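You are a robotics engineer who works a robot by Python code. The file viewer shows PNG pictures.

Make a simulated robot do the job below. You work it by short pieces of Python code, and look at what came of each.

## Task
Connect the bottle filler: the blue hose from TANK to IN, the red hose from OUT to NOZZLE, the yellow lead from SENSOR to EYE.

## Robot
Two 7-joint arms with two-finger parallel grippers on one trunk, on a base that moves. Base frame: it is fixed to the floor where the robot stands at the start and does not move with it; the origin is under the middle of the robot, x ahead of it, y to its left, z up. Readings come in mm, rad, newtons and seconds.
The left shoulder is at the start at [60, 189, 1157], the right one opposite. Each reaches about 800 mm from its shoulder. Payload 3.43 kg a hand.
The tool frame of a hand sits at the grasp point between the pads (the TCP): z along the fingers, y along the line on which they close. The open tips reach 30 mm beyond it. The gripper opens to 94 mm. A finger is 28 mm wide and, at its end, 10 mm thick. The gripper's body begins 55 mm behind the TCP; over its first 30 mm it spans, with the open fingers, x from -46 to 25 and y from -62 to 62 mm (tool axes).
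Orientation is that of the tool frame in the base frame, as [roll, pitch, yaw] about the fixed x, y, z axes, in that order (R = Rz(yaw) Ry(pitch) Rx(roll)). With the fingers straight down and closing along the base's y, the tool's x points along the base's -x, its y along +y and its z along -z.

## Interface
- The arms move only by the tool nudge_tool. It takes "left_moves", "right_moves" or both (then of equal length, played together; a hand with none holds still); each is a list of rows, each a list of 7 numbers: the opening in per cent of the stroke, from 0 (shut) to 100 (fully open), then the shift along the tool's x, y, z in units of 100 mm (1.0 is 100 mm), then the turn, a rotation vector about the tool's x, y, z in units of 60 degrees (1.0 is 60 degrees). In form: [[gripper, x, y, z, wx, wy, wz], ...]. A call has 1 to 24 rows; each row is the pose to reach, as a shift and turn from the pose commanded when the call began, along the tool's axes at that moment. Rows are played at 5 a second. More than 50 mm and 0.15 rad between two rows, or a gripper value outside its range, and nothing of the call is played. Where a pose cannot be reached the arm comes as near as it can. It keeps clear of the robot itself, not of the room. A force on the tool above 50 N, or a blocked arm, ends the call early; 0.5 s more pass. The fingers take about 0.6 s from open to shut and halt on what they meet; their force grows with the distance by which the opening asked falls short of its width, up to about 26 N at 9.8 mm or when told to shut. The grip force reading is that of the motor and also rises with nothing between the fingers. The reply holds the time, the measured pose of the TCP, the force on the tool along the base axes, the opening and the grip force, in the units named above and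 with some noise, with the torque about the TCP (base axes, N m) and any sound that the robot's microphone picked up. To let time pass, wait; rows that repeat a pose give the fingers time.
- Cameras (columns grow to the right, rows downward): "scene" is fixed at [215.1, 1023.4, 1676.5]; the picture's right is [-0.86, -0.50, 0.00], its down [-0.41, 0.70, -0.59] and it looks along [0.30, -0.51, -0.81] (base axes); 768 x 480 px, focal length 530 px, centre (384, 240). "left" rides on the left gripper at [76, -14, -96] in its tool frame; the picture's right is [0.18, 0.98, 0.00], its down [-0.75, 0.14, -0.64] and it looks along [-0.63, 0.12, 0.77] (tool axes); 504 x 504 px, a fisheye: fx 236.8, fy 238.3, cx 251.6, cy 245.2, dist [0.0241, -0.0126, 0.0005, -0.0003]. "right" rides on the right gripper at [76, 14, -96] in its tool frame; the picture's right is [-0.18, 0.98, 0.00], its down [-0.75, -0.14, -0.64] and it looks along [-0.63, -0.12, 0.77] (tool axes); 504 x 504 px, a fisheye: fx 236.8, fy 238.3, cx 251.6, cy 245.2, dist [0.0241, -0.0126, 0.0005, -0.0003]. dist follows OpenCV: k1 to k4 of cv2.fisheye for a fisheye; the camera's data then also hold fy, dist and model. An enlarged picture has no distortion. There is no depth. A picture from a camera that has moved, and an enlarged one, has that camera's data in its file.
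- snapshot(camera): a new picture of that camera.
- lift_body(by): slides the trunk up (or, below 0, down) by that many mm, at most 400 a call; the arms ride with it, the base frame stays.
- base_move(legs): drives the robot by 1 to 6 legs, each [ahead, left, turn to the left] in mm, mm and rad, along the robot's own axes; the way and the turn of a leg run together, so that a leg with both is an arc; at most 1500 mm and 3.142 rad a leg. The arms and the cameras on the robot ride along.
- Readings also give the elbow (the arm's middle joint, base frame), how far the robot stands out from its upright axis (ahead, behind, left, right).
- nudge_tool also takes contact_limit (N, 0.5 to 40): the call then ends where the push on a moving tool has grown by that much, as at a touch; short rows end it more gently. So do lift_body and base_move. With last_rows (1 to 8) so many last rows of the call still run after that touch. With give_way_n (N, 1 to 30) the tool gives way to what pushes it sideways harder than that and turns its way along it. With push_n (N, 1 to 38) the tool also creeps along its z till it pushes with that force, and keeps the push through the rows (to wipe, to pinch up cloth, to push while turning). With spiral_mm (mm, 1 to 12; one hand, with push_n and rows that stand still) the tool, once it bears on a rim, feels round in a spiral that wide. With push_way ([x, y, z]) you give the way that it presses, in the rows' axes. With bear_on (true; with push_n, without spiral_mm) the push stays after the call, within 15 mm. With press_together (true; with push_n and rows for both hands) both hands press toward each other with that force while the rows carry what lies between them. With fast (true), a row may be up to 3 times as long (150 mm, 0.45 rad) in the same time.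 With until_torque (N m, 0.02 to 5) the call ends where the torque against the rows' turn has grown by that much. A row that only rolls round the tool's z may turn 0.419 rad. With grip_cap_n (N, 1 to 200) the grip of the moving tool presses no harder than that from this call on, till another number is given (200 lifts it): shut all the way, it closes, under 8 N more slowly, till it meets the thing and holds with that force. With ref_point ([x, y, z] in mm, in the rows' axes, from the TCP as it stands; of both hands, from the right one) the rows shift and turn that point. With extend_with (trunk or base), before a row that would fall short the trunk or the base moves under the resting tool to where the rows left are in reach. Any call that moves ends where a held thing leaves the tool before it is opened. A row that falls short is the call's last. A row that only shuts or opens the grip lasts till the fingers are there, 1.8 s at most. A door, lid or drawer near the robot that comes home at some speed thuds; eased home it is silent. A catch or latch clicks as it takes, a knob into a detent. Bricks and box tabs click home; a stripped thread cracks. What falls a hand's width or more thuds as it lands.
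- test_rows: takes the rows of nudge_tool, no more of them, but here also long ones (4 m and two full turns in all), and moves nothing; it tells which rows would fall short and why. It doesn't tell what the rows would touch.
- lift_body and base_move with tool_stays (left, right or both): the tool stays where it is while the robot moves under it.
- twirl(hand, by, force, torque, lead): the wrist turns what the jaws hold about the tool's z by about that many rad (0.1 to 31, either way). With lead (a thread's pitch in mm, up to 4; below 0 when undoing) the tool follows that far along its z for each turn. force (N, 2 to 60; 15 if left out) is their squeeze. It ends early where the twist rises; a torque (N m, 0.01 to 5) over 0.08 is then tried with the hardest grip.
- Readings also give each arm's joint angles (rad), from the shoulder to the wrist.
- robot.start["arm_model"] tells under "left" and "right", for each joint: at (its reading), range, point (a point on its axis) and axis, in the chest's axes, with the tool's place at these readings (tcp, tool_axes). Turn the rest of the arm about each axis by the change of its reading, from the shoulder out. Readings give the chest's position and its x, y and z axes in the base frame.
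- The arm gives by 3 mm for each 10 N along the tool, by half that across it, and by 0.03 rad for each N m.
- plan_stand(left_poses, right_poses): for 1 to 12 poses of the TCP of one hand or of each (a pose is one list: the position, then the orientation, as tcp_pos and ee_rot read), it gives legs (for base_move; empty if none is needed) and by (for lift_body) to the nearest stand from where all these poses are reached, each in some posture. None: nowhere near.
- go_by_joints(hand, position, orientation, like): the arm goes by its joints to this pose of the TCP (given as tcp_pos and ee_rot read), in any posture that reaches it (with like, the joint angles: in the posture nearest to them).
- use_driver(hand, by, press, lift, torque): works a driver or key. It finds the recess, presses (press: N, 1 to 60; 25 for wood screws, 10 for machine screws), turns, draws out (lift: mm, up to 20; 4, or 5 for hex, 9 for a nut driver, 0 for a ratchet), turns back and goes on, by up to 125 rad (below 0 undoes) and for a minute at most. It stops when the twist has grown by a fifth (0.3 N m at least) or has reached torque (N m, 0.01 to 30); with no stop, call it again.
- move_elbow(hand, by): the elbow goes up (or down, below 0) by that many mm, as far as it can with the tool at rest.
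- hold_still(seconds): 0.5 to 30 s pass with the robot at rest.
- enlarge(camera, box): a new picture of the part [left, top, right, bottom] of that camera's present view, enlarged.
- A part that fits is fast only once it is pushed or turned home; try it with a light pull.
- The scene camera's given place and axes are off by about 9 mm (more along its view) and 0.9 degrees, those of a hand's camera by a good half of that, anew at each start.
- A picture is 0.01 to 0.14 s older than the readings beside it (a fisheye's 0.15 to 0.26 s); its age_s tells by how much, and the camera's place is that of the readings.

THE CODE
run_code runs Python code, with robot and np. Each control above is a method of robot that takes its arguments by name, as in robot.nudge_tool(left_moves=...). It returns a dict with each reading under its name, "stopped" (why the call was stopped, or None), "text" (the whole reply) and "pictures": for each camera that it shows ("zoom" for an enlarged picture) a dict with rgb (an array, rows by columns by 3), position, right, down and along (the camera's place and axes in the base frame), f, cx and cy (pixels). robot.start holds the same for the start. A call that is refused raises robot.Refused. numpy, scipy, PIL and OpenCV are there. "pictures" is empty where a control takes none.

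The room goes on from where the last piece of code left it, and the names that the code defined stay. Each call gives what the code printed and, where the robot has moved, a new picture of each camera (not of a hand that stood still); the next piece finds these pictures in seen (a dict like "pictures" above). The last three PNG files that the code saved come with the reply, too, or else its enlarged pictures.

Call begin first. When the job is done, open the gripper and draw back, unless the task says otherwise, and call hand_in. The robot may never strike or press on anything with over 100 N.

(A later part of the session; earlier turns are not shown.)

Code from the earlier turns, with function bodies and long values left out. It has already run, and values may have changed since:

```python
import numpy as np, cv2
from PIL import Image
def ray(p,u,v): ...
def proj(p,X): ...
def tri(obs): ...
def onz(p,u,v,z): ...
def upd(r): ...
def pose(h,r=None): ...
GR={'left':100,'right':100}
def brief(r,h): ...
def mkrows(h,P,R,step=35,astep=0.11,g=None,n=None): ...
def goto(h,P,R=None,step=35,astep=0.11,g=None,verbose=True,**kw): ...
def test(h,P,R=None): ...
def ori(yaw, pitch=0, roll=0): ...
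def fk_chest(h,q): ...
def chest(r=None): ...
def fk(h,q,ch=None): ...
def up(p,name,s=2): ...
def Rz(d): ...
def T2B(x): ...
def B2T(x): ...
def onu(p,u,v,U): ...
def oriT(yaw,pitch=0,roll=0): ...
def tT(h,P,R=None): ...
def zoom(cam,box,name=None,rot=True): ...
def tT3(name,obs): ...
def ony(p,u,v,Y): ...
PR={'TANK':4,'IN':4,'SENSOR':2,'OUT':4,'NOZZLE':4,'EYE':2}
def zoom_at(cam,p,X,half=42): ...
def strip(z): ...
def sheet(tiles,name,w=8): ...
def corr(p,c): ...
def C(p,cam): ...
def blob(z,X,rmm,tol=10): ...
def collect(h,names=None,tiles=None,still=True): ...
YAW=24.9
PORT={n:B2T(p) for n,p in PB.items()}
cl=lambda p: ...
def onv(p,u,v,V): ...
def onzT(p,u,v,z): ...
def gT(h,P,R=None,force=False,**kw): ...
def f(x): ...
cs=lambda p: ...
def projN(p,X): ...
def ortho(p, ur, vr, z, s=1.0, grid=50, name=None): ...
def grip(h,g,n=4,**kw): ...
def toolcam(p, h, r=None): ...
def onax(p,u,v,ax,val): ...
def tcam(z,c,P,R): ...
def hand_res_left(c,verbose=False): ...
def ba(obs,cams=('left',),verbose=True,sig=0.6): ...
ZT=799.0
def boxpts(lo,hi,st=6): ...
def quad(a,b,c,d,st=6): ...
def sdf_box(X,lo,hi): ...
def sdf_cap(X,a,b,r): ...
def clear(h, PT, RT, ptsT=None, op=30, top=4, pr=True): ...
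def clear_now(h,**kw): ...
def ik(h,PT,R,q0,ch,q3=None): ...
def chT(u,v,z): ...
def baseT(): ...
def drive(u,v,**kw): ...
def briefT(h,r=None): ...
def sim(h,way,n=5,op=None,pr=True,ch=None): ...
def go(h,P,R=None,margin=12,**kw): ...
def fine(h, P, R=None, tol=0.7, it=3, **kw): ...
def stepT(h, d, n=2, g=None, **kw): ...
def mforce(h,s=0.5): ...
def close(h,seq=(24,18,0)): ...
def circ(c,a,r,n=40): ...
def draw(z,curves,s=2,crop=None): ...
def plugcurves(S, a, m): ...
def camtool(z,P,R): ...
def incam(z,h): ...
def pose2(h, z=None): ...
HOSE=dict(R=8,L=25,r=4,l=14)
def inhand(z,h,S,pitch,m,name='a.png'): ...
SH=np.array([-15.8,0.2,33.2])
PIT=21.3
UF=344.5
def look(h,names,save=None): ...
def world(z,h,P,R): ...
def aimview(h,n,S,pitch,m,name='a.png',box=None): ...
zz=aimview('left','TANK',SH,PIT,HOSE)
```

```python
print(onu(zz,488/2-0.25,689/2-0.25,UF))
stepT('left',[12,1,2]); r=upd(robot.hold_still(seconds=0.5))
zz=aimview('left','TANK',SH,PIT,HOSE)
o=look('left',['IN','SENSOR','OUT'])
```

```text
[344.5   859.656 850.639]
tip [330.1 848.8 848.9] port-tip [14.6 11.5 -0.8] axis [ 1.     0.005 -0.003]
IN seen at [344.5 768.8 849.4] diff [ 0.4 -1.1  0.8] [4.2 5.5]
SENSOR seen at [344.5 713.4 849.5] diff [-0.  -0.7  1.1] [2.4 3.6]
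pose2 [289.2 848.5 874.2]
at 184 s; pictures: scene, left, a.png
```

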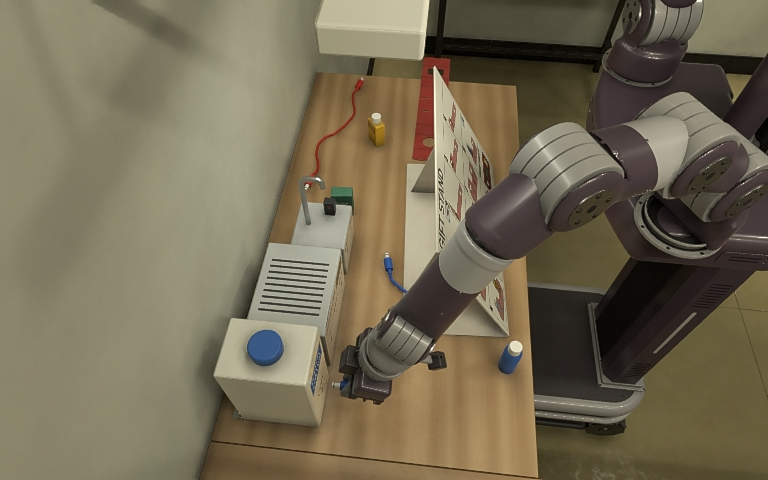

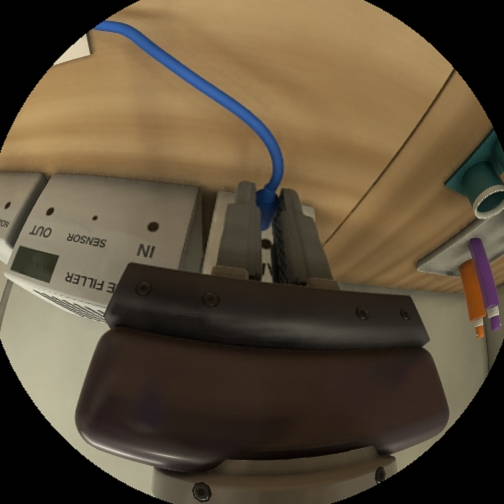

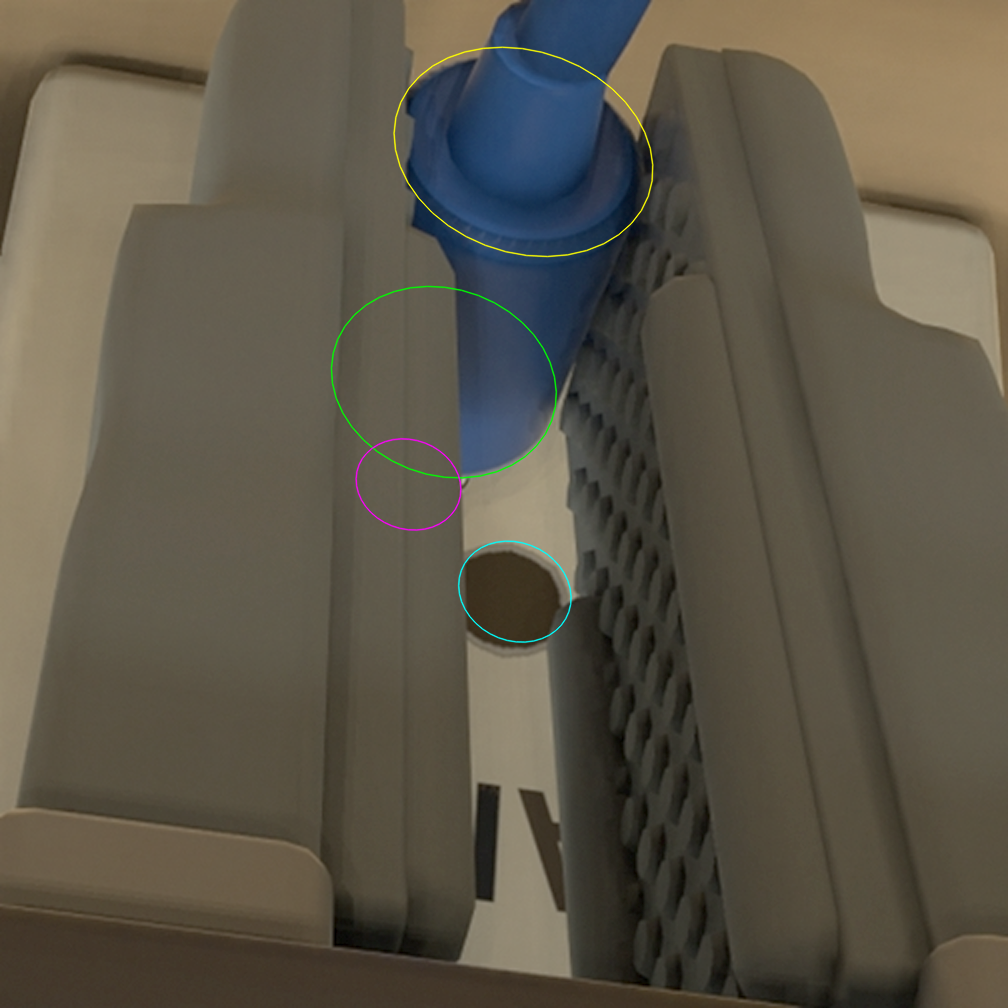

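```python
stepT('left',[9,10.8,0.3]); print(mforce('left')); 
def tipT(h,S,pitch,m):
    P,R=pose2(h); a=np.array([-np.cos(np.radians(pitch)),0,np.sin(np.radians(pitch))]); return B2T(P+R@(S+a*m['l']))
def slide(h,d,step=1.0,**kw):
    _,R=pose(h); d=np.array(d,float); dt=R.T@Rz(YAW)@d/100; n=int(min(24,max(1,np.ceil(np.linalg.norm(d)/step))))
    r=upd(robot.nudge_tool(**{h+'_moves':[[GR[h]]+[float(x*i/n) for x in dt]+[0,0,0] for i in range(1,n+1)]},**kw))
    if r['stopped']: print('stopped:',r['stopped'])
    known=('clock','left_','right_','trunk','robot x','stands','chest')
    for l in r['text'].split('\n'):
        if l and not l.startswith(known) and l!=r['stopped']: print('   text:',l)
    return r
print(tipT('left',SH,PIT,HOSE).round(1))
for i in range(4):
    r=slide('left',[3,0,0],contact_limit=5); F=mforce('left'); print(tipT('left',SH,PIT,HOSE).round(1),F.round(1))
    if r['stopped'] or abs(F[0])>3: break
z=zoom('scene',[305,350,385,430],'a.png')
```

```text
[ 0.147  0.174 -0.14 ]
[339.3 859.1 850.3]
   text: left joints allow a turn about the tool's z of: [2.094, -4.189]
[342.7 859.7 850.4] [-0.1 -0.  -0. ]
   text: left joints allow a turn about the tool's z of: [2.094, -4.014]
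[345.4 860.  849.7] [ 0.3 -0.  -0.4]
   text: left joints allow a turn about the tool's z of: [2.094, -4.014]
[348.  859.8 850.4] [-2.6 -0.8 -0. ]
   text: left joints allow a turn about the tool's z of: [2.094, -4.014]
[350.4 859.3 849.6] [-3.2 -0.7 -1.1]
at 191 s; pictures: scene, left, a.png
```

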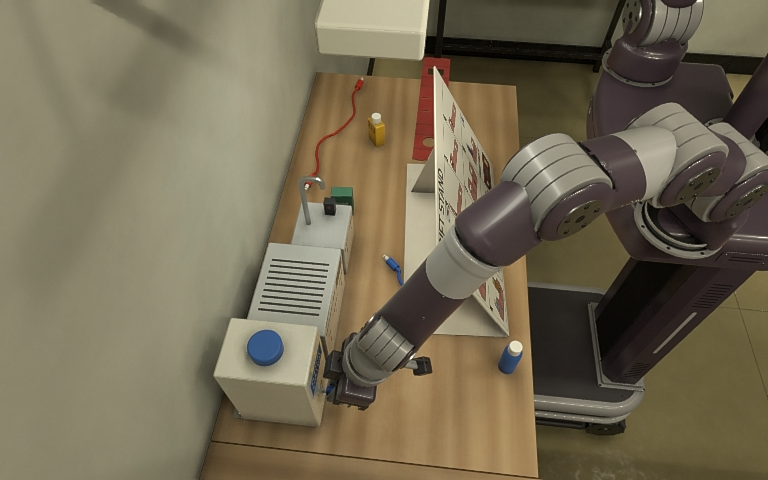

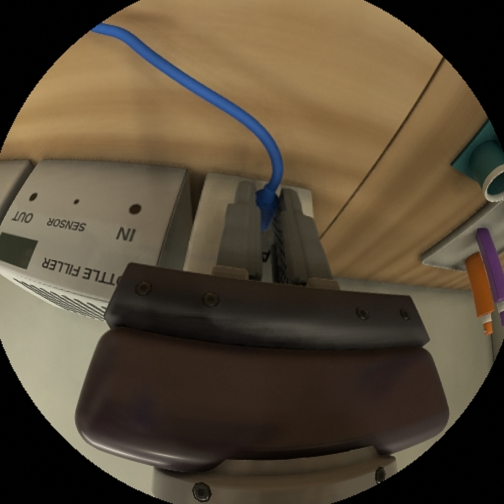

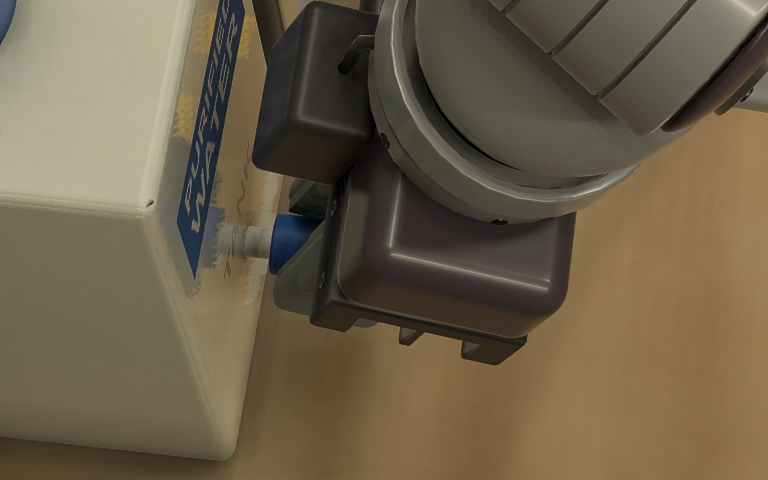

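```python
def slide(h,d,step=1.0,**kw):
    _,R=pose(h); d=np.array(d,float); dt=R.T@Rz(YAW)@d/100; n=int(min(24,max(1,np.ceil(np.linalg.norm(d)/step))))
    r=upd(robot.nudge_tool(**{h+'_moves':[[GR[h]]+[float(x*i/n) for x in dt]+[0,0,0] for i in range(1,n+1)]},**kw))
    if r['stopped']: print('stopped:',r['stopped'])
    extra(r); return r
def extra(r):
    known=('clock','left_','right_','trunk','robot x','stands','chest','left joints allow','right joints allow')
    for l in r['text'].split('\n'):
        if l and not l.startswith(known) and l!=r['stopped']: print('   text:',l)
def mforce(h,s=0.5):
    r=upd(robot.hold_still(seconds=s)); extra(r); return Rz(YAW).T@np.array(r[h+'_mean force'])
for i in range(7):
    r=slide('left',[2,0,0],contact_limit=15); F=mforce('left'); print(tipT('left',SH,PIT,HOSE).round(1),F.round(1))
    if r['stopped'] or abs(F[0])>12: break
z=zoom('scene',[305,350,385,430],'a.png')
zz=aimview('left','TANK',SH,PIT,HOSE,'b.png')
```

```text
[352.1 859.5 849.2] [-4.5  0.1 -1.2]
[352.4 859.8 848.9] [-6.9 -0.1 -0.7]
[352.5 859.3 848.7] [-9.5  0.2  0.3]
[353.1 859.2 849.8] [-11.7   2.4   0.6]
   text: heard: snap
[357.3 859.2 849.1] [-9.7  2.1 -0.5]
[357.7 859.6 849. ] [-12.6  -0.2   0. ]
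tip [357.7 859.6 849. ] port-tip [-13.    0.7  -1. ] axis [ 1.     0.004 -0.012]
at 198 s; pictures: scene, left, a.png, b.png
```

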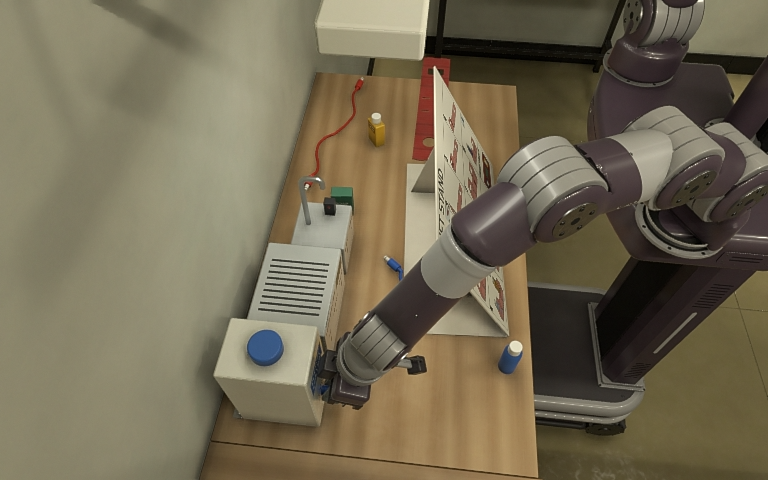

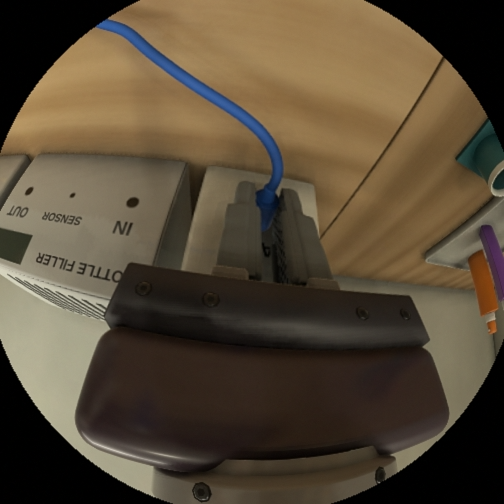

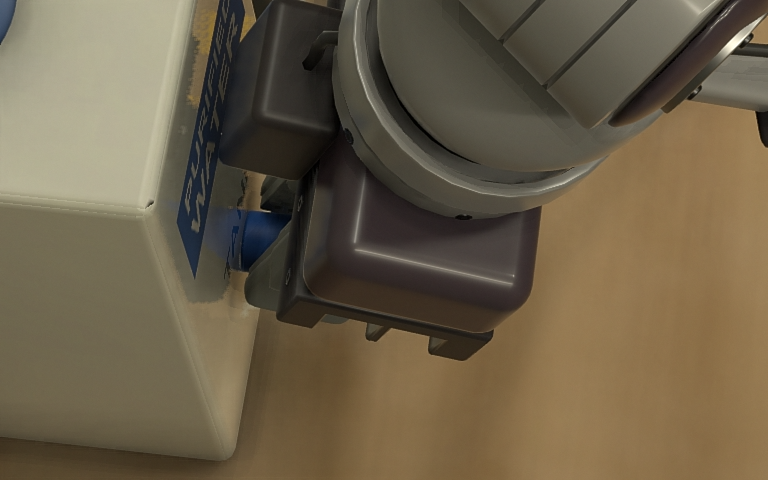

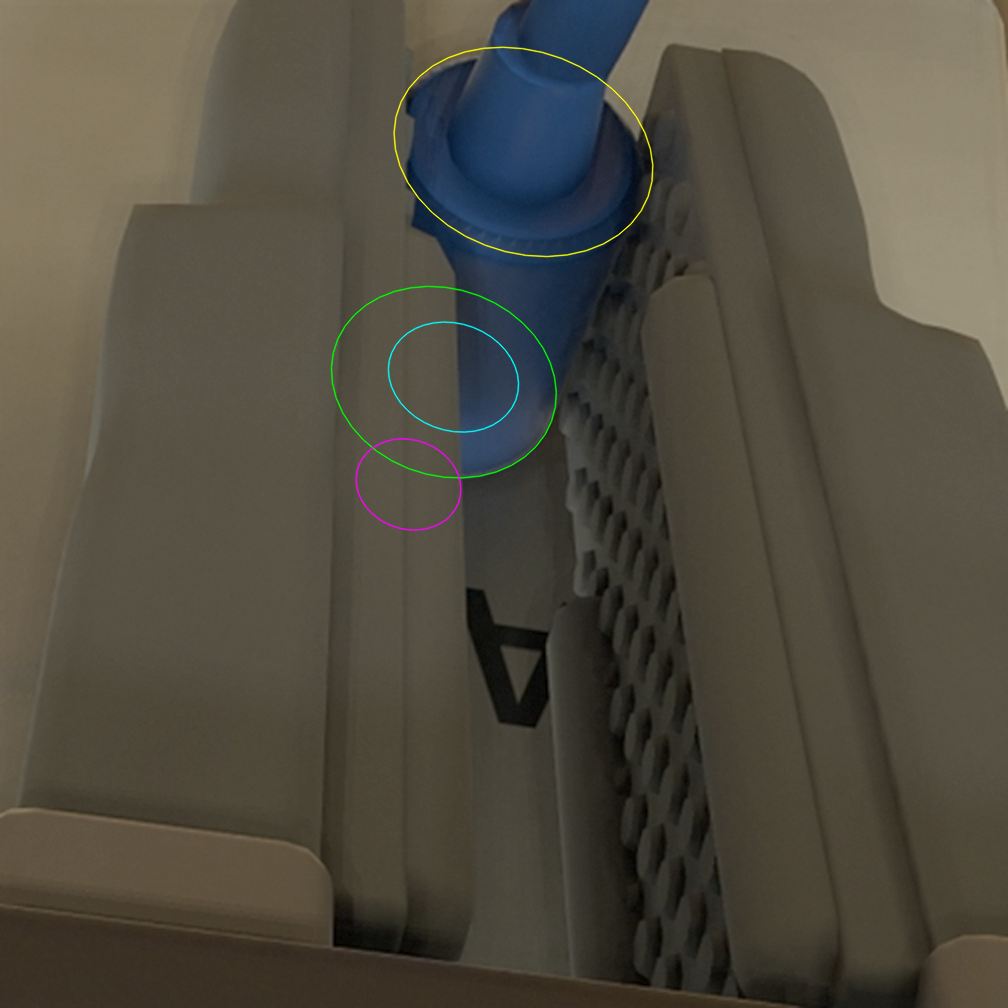

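```python
r=slide('left',[2,0,0],contact_limit=10); F=mforce('left'); print(tipT('left',SH,PIT,HOSE).round(1),F.round(1))
for i in range(12):
    d=-2.5 if F[0]<-5 else -1.2
    r=slide('left',[d,0,0]); F=mforce('left'); print(tipT('left',SH,PIT,HOSE).round(1),F.round(1))
    if F[0]>2.5: break
r=slide('left',[2.5,0,0]); F=mforce('left'); print(tipT('left',SH,PIT,HOSE).round(1),F.round(1))
z=zoom('scene',[305,350,385,430],'a.png')
```

```text
[357.7 858.9 849.5] [-17.    0.3   0.4]
[357.9 860.1 849.5] [-11.5   2.1   0. ]
[357.9 859.3 849.6] [-6.8  0.8 -0.3]
[358.  859.4 849.6] [ 0.2  0.  -2.5]
[357.5 859.7 849. ] [ 2.4 -0.6 -1.1]
[357.5 859.7 849. ] [ 5.6 -0.3 -3.3]
[357.5 859.7 849. ] [ 0.8 -0.4 -0.4]
at 207 s; pictures: scene, a.png
```

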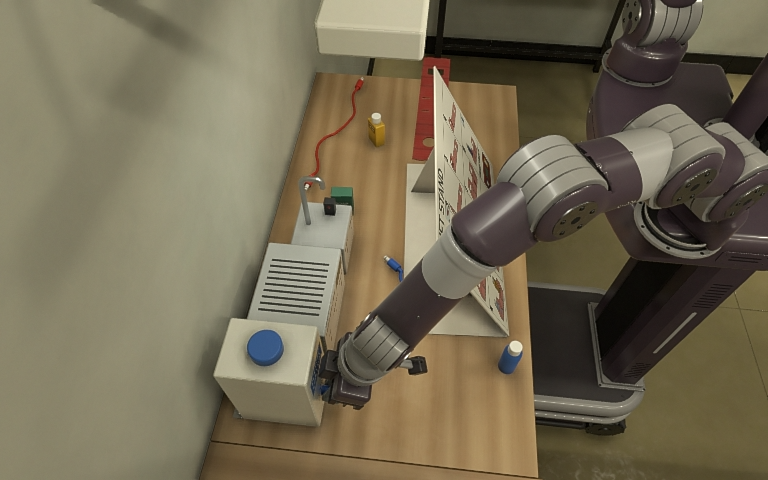

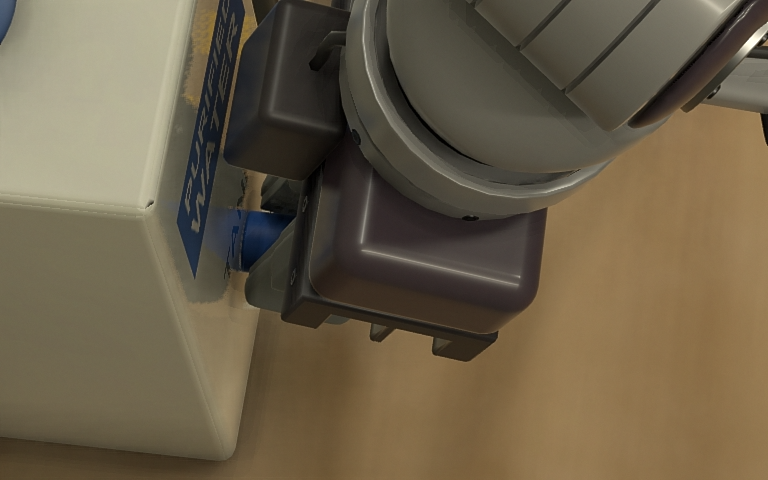

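```python
grip('left',36)
r=upd(robot.nudge_tool(left_moves=[[36,0,0,-0.1*i,0,0,0] for i in range(1,7)])); briefT('left')
go('left',[265,850,960],oriT(0,10),step=20)
go('left',[265,830,960],oriT(-60,5),step=20,astep=0.09)
r=upd(robot.hold_still(seconds=0.5))
z=zoom('scene',[305,350,385,430],'a.png')
p=robot.snapshot(camera='left')['pictures']['left']
ortho(cl(p),(100,400),(450,950),ZT+8,2,50,'b.png');
```

```text
left t 208.1 stop None T [316.6 859.2 874.5] x [-0.932 -0.006 -0.363] z [ 0.364 -0.003 -0.932] F [ 0.8 -0.   0.7] open 33.6 ff 0.1
   q [0.53, 1.01, 0.22, 1.28, 0.55, 0.36, -1.01] elb [  78.  764. 1264.] cz 1158.6 [(4, 'finger', 'tank'), (6, 'block', 'tank'), (24, 'body', 'tank')]
left t 209.8 stop None T [295.7 858.7 931.2] x [-0.931 -0.006 -0.365] z [ 0.365 -0.003 -0.931] F [-0.3  0.1 -0.7] open 33.6 ff 0.2
   q [0.55, 0.82, 0.24, 1.42, 0.53, 0.39, -1.01] elb [  54.  757. 1315.] cz 1158.6 [(25, 'finger', 'tank'), (28, 'block', 'tank'), (41, 'finger', 'pump')]
left t 210.8 stop None T [263.9 849.  960.1] x [-0.984 -0.004 -0.178] z [ 0.178  0.005 -0.984] F [ 0.4 -0.1  0.2] open 33.6 ff 0.0
   q [0.52, 0.77, 0.16, 1.48, 0.15, 0.58, -0.64] elb [  47.  744. 1341.] cz 1158.6 [(56, 'block', 'tank'), (61, 'finger', 'tank'), (67, 'finger', 'pump')]
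left t 213.6 stop None T [266.1 830.3 959. ] x [-0.495  0.865 -0.087] z [ 0.037 -0.079 -0.996] F [ 0.4 -0.3 -0.3] open 33.6 ff 0.2
   q [0.49, 0.85, 0.13, 1.34, 0.12, 0.83, -1.62] elb [  62.  742. 1323.] cz 1158.6 [(38, 'body', 'tank'), (42, 'finger', 'tank'), (50, 'block', 'tank')]
at 214 s; pictures: scene, left, a.png, b.png
```

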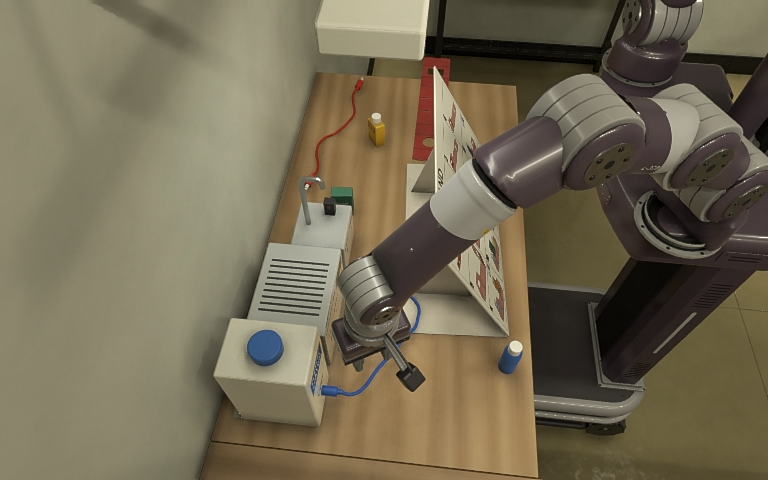

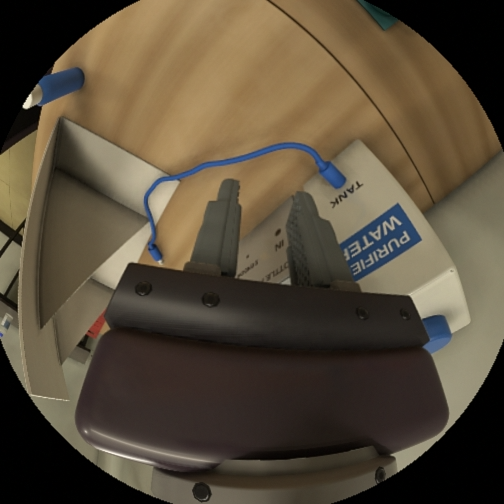

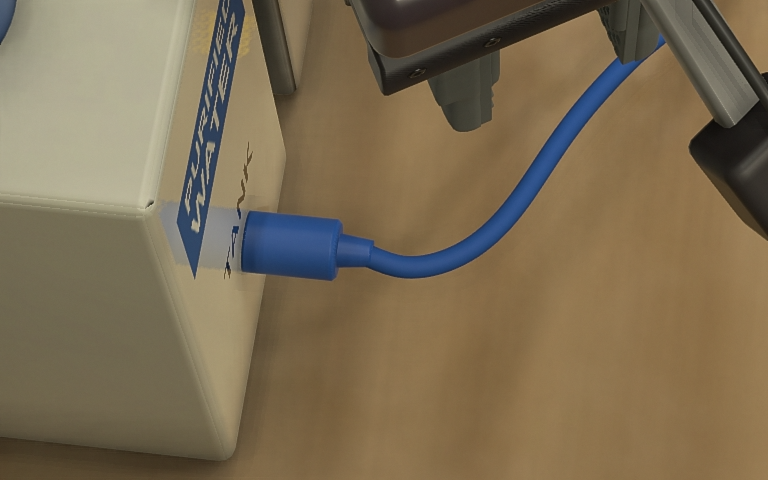

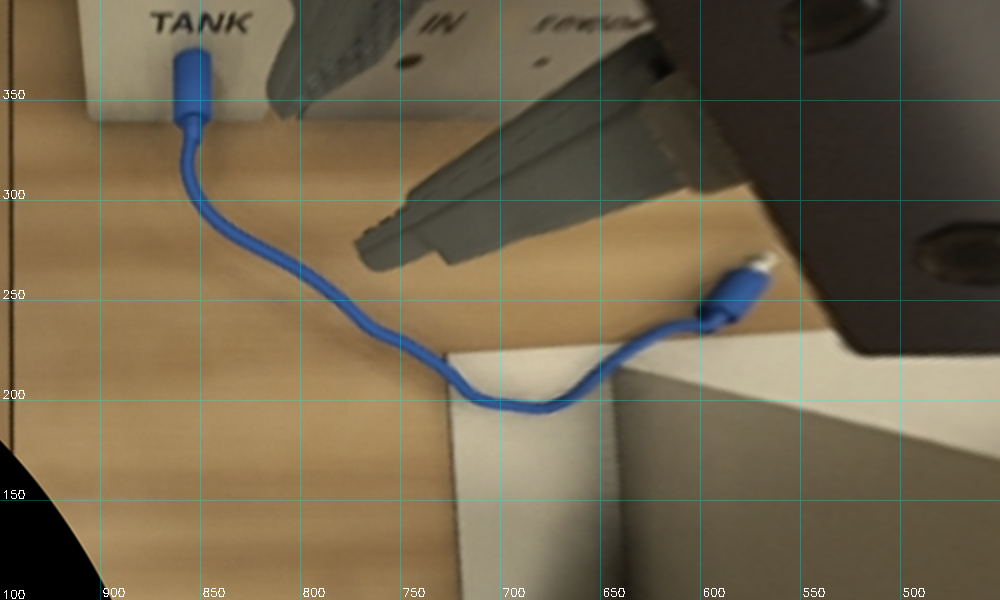

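```python
go('left',[275,800,950],oriT(-90,8),step=20,astep=0.09)
r=upd(robot.lift_body(by=40,tool_stays='left')); briefT('left')
drive(-110,470,tool_stays='left'); briefT('left'); briefT('right')
sim('left',[([278,600,920],oriT(-90,12)),([270,585,835],oriT(-90,12))],op=55)
```

```text
left t 215.6 stop None T [274.5 800.7 950.4] x [ 0.002  0.991 -0.132] z [ 0.003 -0.132 -0.991] F [0.2 0.5 0.2] open 33.6 ff 0.1
   q [0.44, 0.88, 0.14, 1.3, 0.16, 0.88, -2.12] elb [  72.  733. 1314.] cz 1158.6 [(26, 'body', 'tank'), (36, 'finger', 'tank'), (42, 'finger', 'pump')]
left t 216.9 stop None T [274.7 800.8 950.4] x [-0.003  0.991 -0.135] z [ 0.004 -0.135 -0.991] F [ 0.2  0.8 -0.9] open 33.6 ff 0.0
   q [0.44, 0.98, 0.09, 1.32, 0.17, 0.81, -2.13] elb [  85.  738. 1330.] cz 1197.0 [(26, 'body', 'tank'), (36, 'finger', 'tank'), (42, 'finger', 'pump')]
base None [-109.2  472.2   -0.2] [434.0, 259.0, 450.0, 522.0]
left t 220.5 stop None T [273.4 800.9 951.5] x [-0.005  0.991 -0.132] z [ 0.004 -0.132 -0.991] F [ 0.2  0.2 -0.2] open 33.6 ff 0.0
   q [0.49, 0.59, 0.33, 1.87, 0.29, 0.43, -2.33] elb [ 161.  769. 1397.] cz 1196.9 [(27, 'body', 'tank'), (37, 'finger', 'tank'), (43, 'finger', 'pump')]
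right t 220.5 stop None T [  11.3   -3.1 1175.4] x [-0.256  0.967  0.002] z [ 0.004  0.003 -1.   ] F [ 0.1  0.9 -1.1] open 94.1 ff 0.1
   q [1.37, 0.04, 0.03, 2.13, 0.01, 0.94, -0.07] elb [ -39.  229. 1512.] cz 1196.9 [(180, 'elbow', 'lamp'), (193, 'forearm', 'lamp'), (207, 'wrist', 'lamp')]
 sim [278. 600. 920.] [-0.05, 0.54, 0.53, 1.86, 0.84, 0.28, -2.34] 0.0 [(23, 'finger', 'pump'), (28, 'finger', 'nozz'), (32, 'body', 'tank')]
 sim [270. 585. 835.] [-0.1, 0.63, 0.89, 1.51, 1.15, 0.23, -2.61] 0.0 [(24, 'body', 'pump'), (25, 'body', 'gus1'), (25, 'finger', 'nozz')]
at 220 s; pictures: scene, right, left
```

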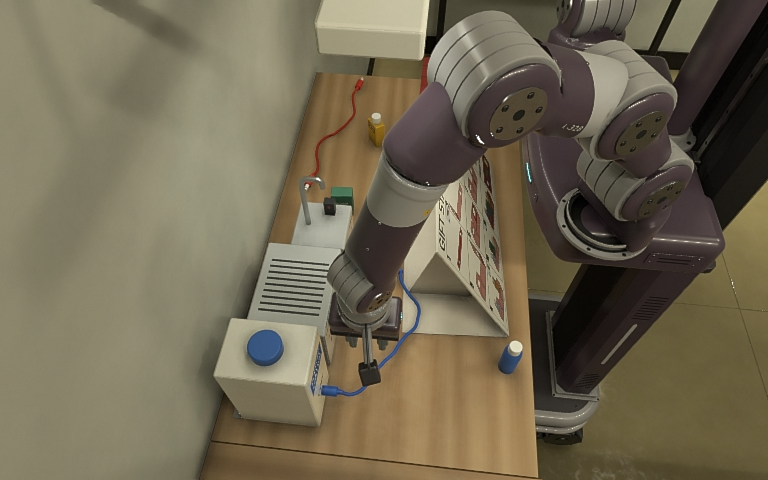

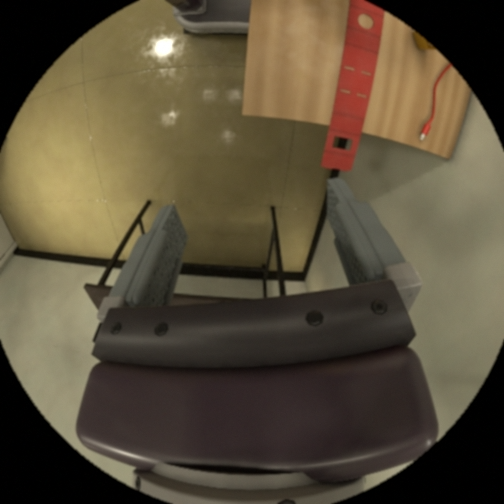

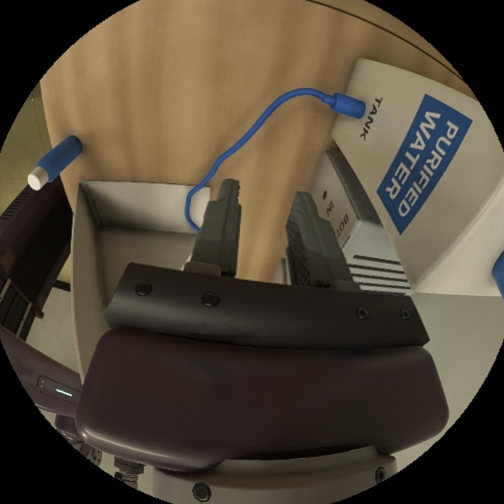

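```python
drive(-135,472,tool_stays='left')
go('left',[274,600,900],oriT(-85,12),step=20,g=56)
r=upd(robot.hold_still(seconds=0.5))
p=robot.snapshot(camera='left')['pictures']['left']; P,R=pose2('left',p)
z=zoom('left',[150,80,310,240],'a.png'); zz=world(z,'left',P,R)
ortho(zz,(200,320),(530,660),ZT+8.5,6,10,'b.png');
```

```text
base None [-132.3  470.5    0.1] [461.0, 264.0, 451.0, 522.0]
left t 224.6 stop None T [273.7 599.6 902.2] x [-0.081  0.976 -0.203] z [ 0.019 -0.202 -0.979] F [ 0.2  0.2 -0.5] open 52.7 ff 0.0
   q [-0.05, 0.61, 0.55, 1.77, 0.85, 0.27, -2.26] elb [ 177.  644. 1360.] cz 1196.9 [(29, 'finger', 'nozz'), (31, 'finger', 'pump'), (35, 'flange', 'sign')]
at 225 s; pictures: scene, right, left, a.png, b.png
```

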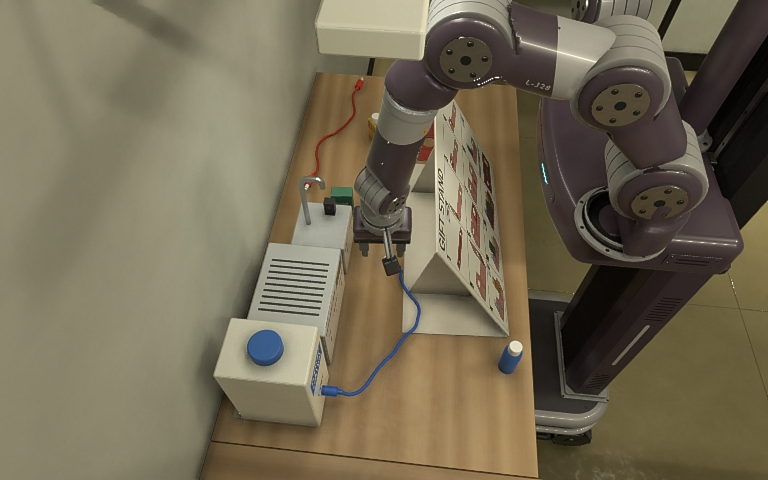

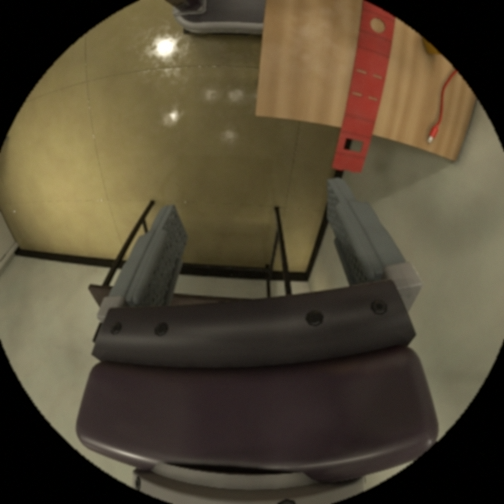

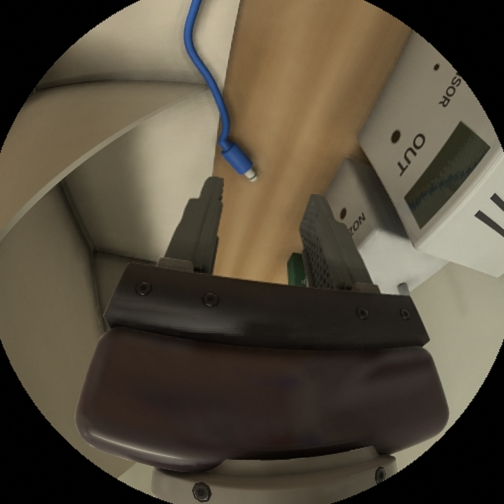

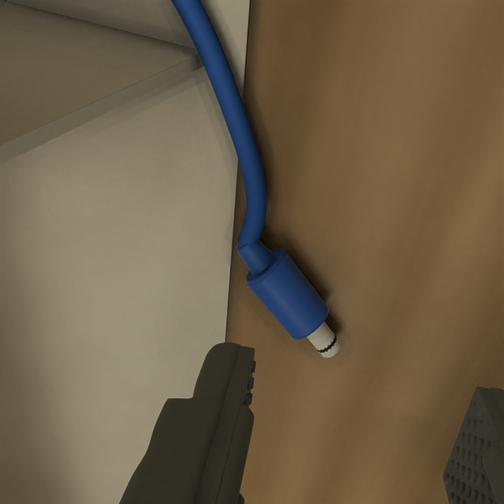

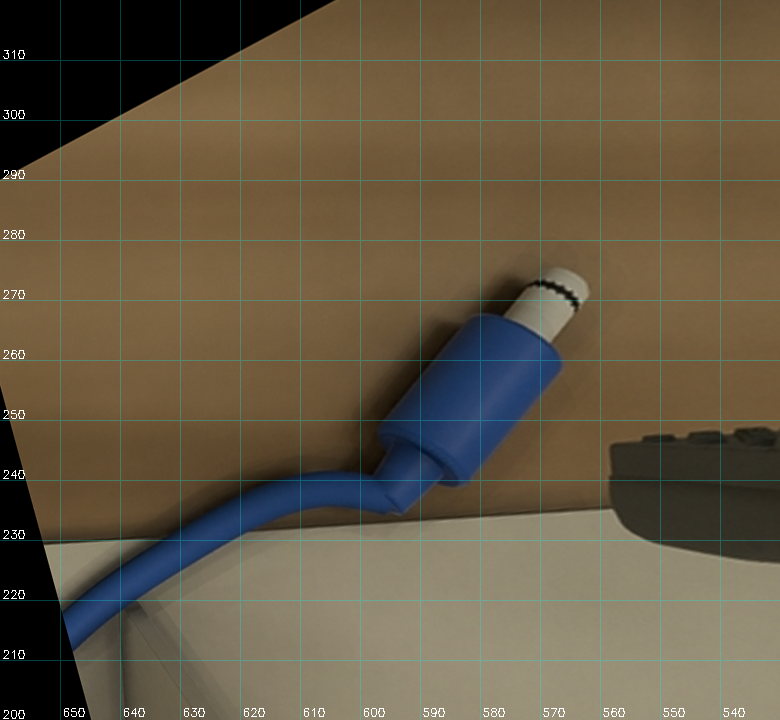

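```python
grip('left',70)
sim('left',[([264,586,860],oriT(-87,12)),([262,586,836.5],oriT(-87,12))],op=66)
go('left',[263,586,860],oriT(-87,12),step=12,margin=10)
fine('left',[262,586,848],oriT(-87,12))
r=slide('left',[0,0,-11.3],step=2,contact_limit=4); print(mforce('left')); briefT('left')
z=zoom('left',[170,130,330,290],'a.png')
```

```text
left t 226.2 stop None T [274.1 599.4 902.1] x [-0.081  0.976 -0.205] z [ 0.019 -0.204 -0.979] F [-0.4 -0.1  0.1] open 65.5 ff 0.1
   q [-0.05, 0.61, 0.55, 1.77, 0.85, 0.28, -2.26] elb [ 178.  644. 1360.] cz 1196.9 [(23, 'finger', 'nozz'), (24, 'finger', 'pump'), (36, 'finger', 'gus1')]
 sim [264. 586. 860.] [-0.08, 0.64, 0.73, 1.61, 1.02, 0.25, -2.43] 0.0 [(22, 'finger', 'nozz'), (23, 'wrist', 'sign'), (25, 'body', 'gus1')]
 sim [262.  586.  836.5] [-0.09, 0.68, 0.81, 1.51, 1.08, 0.24, -2.5] 0.0 [(18, 'body', 'gus1'), (23, 'wrist', 'sign'), (24, 'forearm', 'sign')]
left t 227.5 stop None T [262.8 585.4 858.6] x [-0.059  0.976 -0.21 ] z [ 0.008 -0.21  -0.978] F [-0.   0.4  0.2] open 65.5 ff 0.1
   q [-0.09, 0.64, 0.74, 1.6, 1.02, 0.25, -2.43] elb [ 184.  634. 1322.] cz 1196.9 [(22, 'wrist', 'sign'), (24, 'body', 'gus1'), (26, 'flange', 'sign')]
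left t 229.6 stop None T [262.  585.9 847.8] x [-0.055  0.977 -0.207] z [ 0.012 -0.207 -0.978] F [-0.4 -0.7  0.7] open 65.5 ff 0.1
   q [-0.09, 0.64, 0.8, 1.55, 1.06, 0.24, -2.47] elb [ 183.  634. 1312.] cz 1196.9 [(21, 'body', 'gus1'), (22, 'wrist', 'sign'), (24, 'forearm', 'sign')]
[0.137 0.223 0.13 ]
left t 231.9 stop None T [261.5 585.8 836.5] x [-0.055  0.977 -0.206] z [ 0.012 -0.205 -0.979] F [0.7 0.6 0.2] open 65.5 ff 0.1
   q [-0.09, 0.66, 0.84, 1.5, 1.09, 0.24, -2.49] elb [ 184.  634. 1301.] cz 1196.9 [(18, 'body', 'gus1'), (22, 'forearm', 'sign'), (26, 'finger', 'gus1')]
at 232 s; pictures: scene, left, a.png
```

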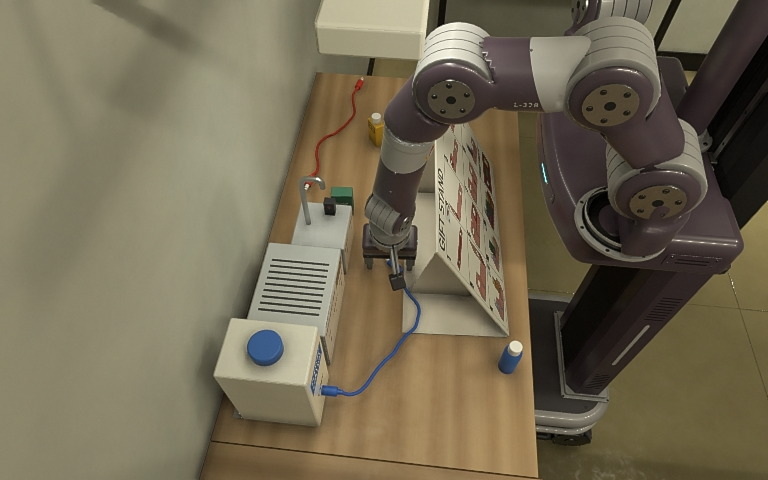

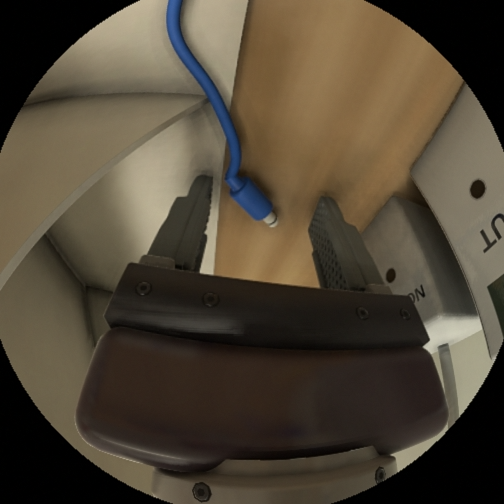

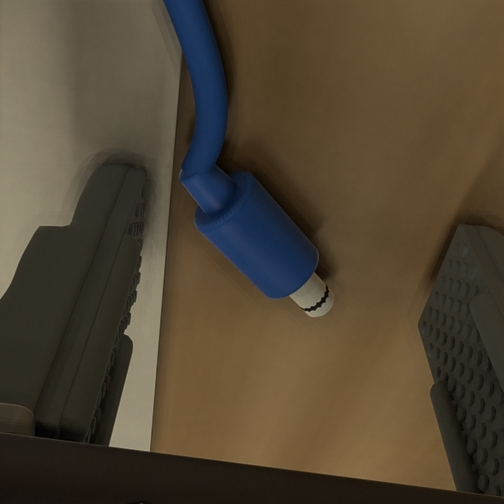

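```python
r=slide('left',[20,0,0],step=2,contact_limit=4); print(mforce('left'))
r=slide('left',[0,0,-3],step=1,contact_limit=4); print(mforce('left'))
z=zoom('left',[170,130,330,290],'a.png')
for g in (62,55,48,42,36):
    r=upd(robot.nudge_tool(left_moves=[[g,0,0,0,0,0,0]]*2))
GR['left']=36; print(mforce('left')); briefT('left')
p=robot.snapshot(camera='left')['pictures']['left']; P,R=pose2('left',p)
z=zoom('left',[190,130,330,270],'b.png'); zz=world(z,'left',P,R)
ortho(zz,(220,320),(530,640),ZT+8.5,6,10,'c.png');
```

```text
[ 0.186 -0.075  0.09 ]
[0.024 0.099 0.1  ]
[-0.194  0.509  0.29 ]
left t 245.6 stop None T [281.4 585.5 833.6] x [-0.056  0.978 -0.203] z [ 0.01  -0.202 -0.979] F [ 0.4  0.7 -0.3] open 38.9 ff 13.2
   q [-0.09, 0.79, 0.64, 1.55, 1.02, 0.24, -2.42] elb [ 202.  633. 1298.] cz 1197.0 [(14, 'body', 'nozz'), (18, 'body', 'pump'), (26, 'finger', 'nozz')]
at 246 s; pictures: scene, left, a.png, b.png, c.png
```

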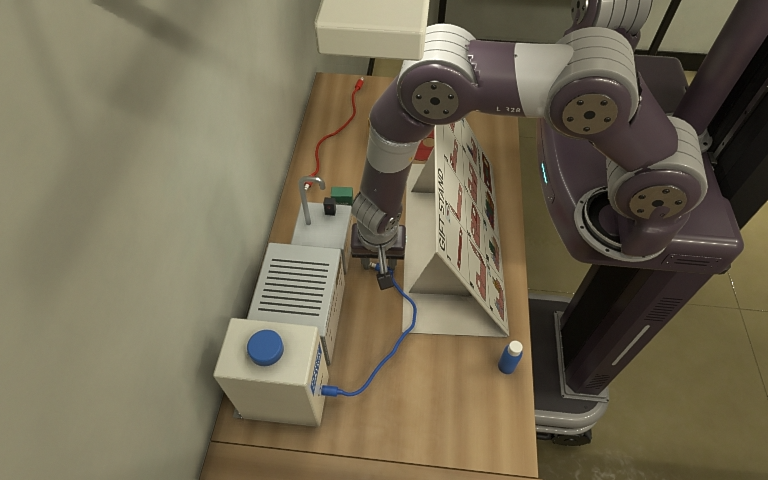

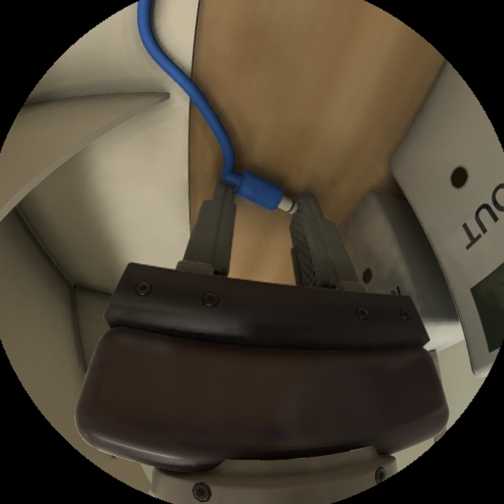

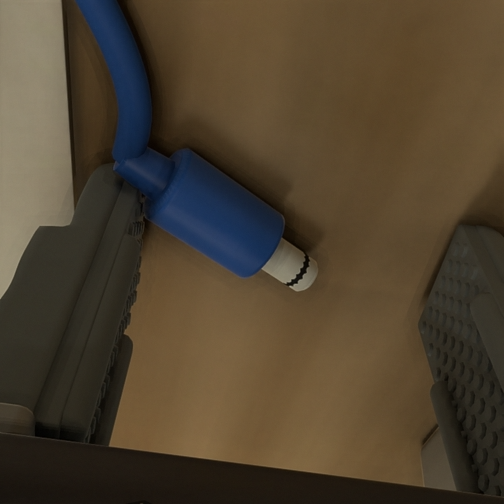

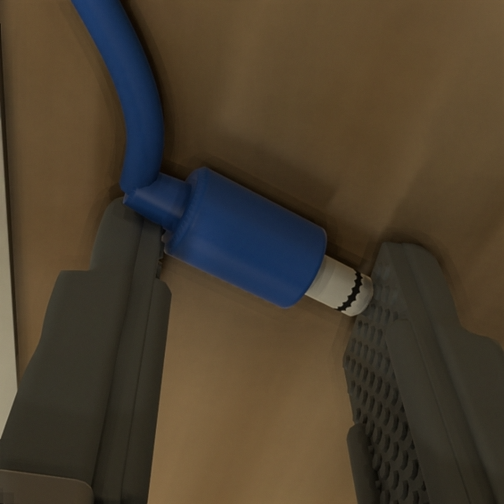

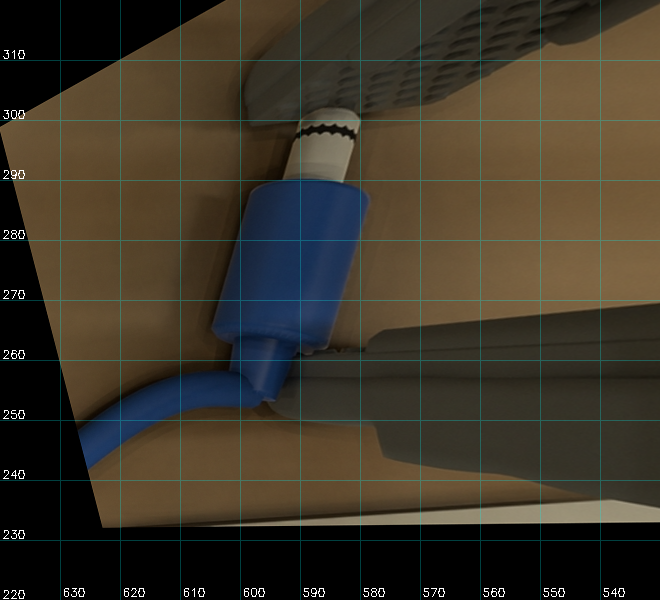

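```python
r=slide('left',[0,0,4],step=2); print(mforce('left'))
go('left',[280,680,838],oriT(-87,12),step=8)
go('left',[268,770,838],oriT(-87,12),step=8)
print(mforce('left'))
```

```text
[ 0.365  0.073 -0.55 ]
left t 250.1 stop None T [279.9 679.7 837.5] x [-0.048  0.977 -0.207] z [ 0.009 -0.206 -0.978] F [-0.8 -0.3  0. ] open 38.9 ff 12.7
   q [0.18, 0.79, 0.62, 1.56, 0.81, 0.29, -2.49] elb [ 199.  707. 1300.] cz 1197.0 [(16, 'body', 'pump'), (28, 'finger', 'pump'), (41, 'finger', 'gus1')]
left t 253.7 stop None T [267.4 769.3 838.2] x [-0.048  0.976 -0.213] z [ 0.009 -0.213 -0.977] F [0.2 0.4 0.2] open 38.9 ff 12.8
   q [0.43, 0.83, 0.58, 1.52, 0.61, 0.35, -2.54] elb [ 182.  774. 1296.] cz 1197.0 [(28, 'body', 'pump'), (31, 'body', 'tank'), (37, 'flange', 'tank')]
[-0.556 -0.106 -0.29 ]
at 254 s; pictures: scene, left
```

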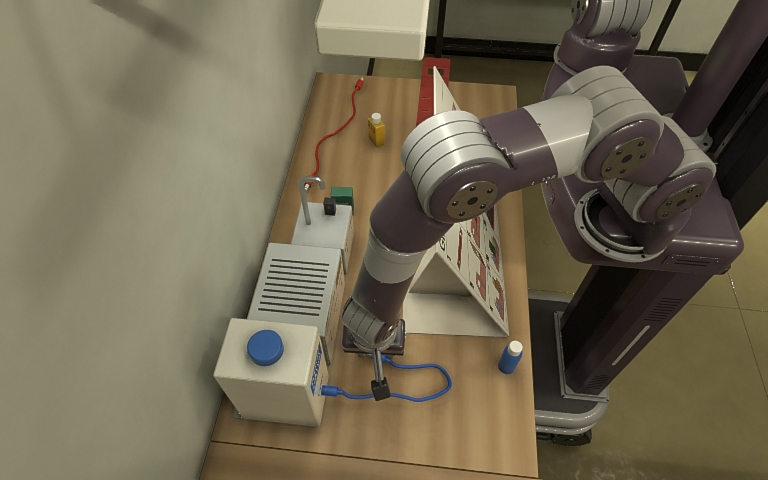

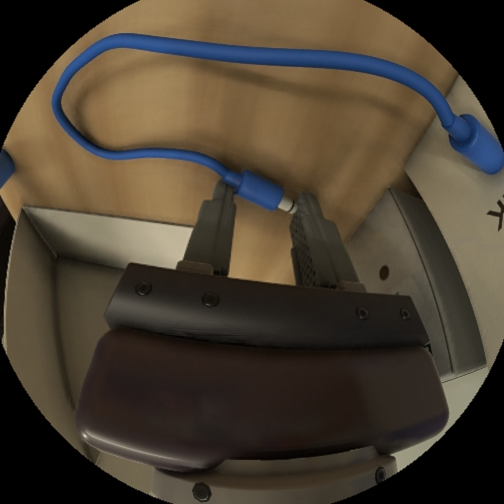

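```python
r=slide('left',[0,0,-4.5],step=1,contact_limit=4); print(mforce('left'))
for g in (44,50,60):
    r=upd(robot.nudge_tool(left_moves=[[g,0,0,0,0,0,0]]*2)); extra(r)
GR['left']=60; print(mforce('left',1.0))
go('left',[265,775,900],oriT(-87,12),step=12)
r=upd(robot.hold_still(seconds=0.5))
p=robot.snapshot(camera='left')['pictures']['left']; P,R=pose2('left',p)
ortho(world(p,'left',P,R),(100,360),(620,920),ZT+8.5,3,20,'a.png');
```

```text
[ 0.263 -0.574  1.6  ]
[-0.185 -0.09   0.29 ]
left t 261.4 stop None T [265.7 775.4 900.4] x [-0.051  0.977 -0.207] z [ 0.007 -0.207 -0.978] F [-0.2  0.5  0. ] open 56.0 ff 0.0
   q [0.44, 0.67, 0.5, 1.67, 0.49, 0.42, -2.42] elb [ 162.  768. 1351.] cz 1197.2 [(32, 'body', 'tank'), (33, 'finger', 'pump'), (37, 'finger', 'tank')]
at 262 s; pictures: scene, left, a.png
```

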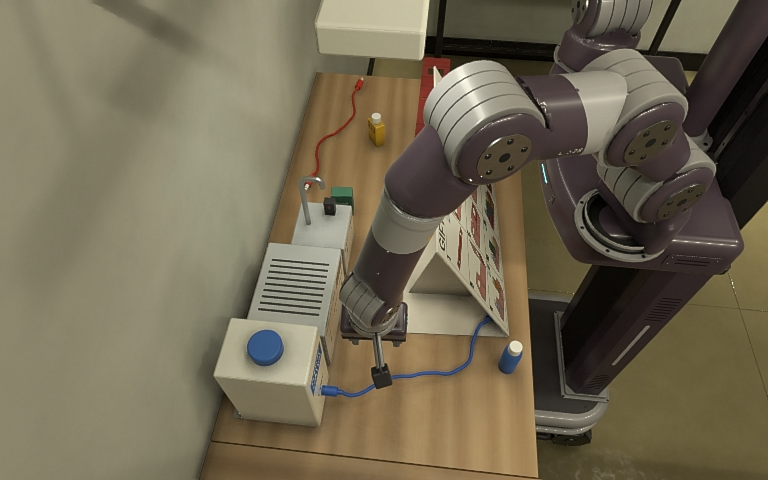

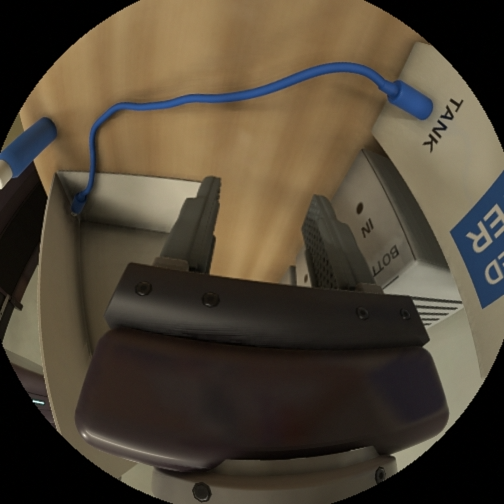

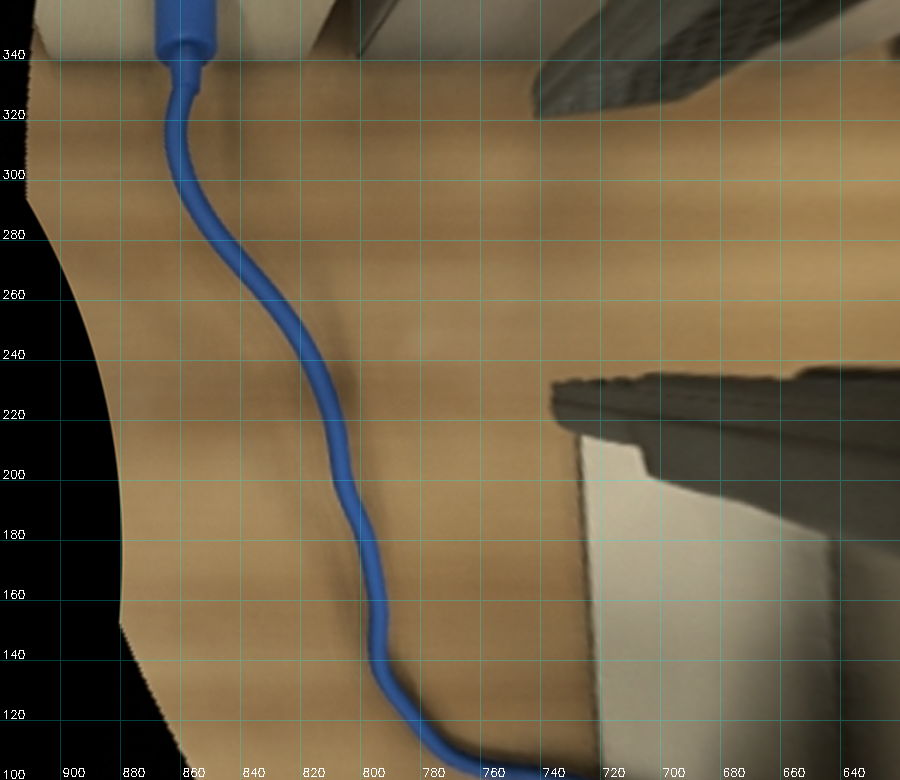

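```python
z=zoom('left',[20,90,160,230],'a.png'); zz=world(z,'left',P,R)
ortho(zz,(0,220),(620,860),ZT+8,4,20,'b.png')
z2=zoom('scene',[420,290,540,390],'c.png')
```

```text
at 262 s; pictures: a.png, b.png, c.png
```

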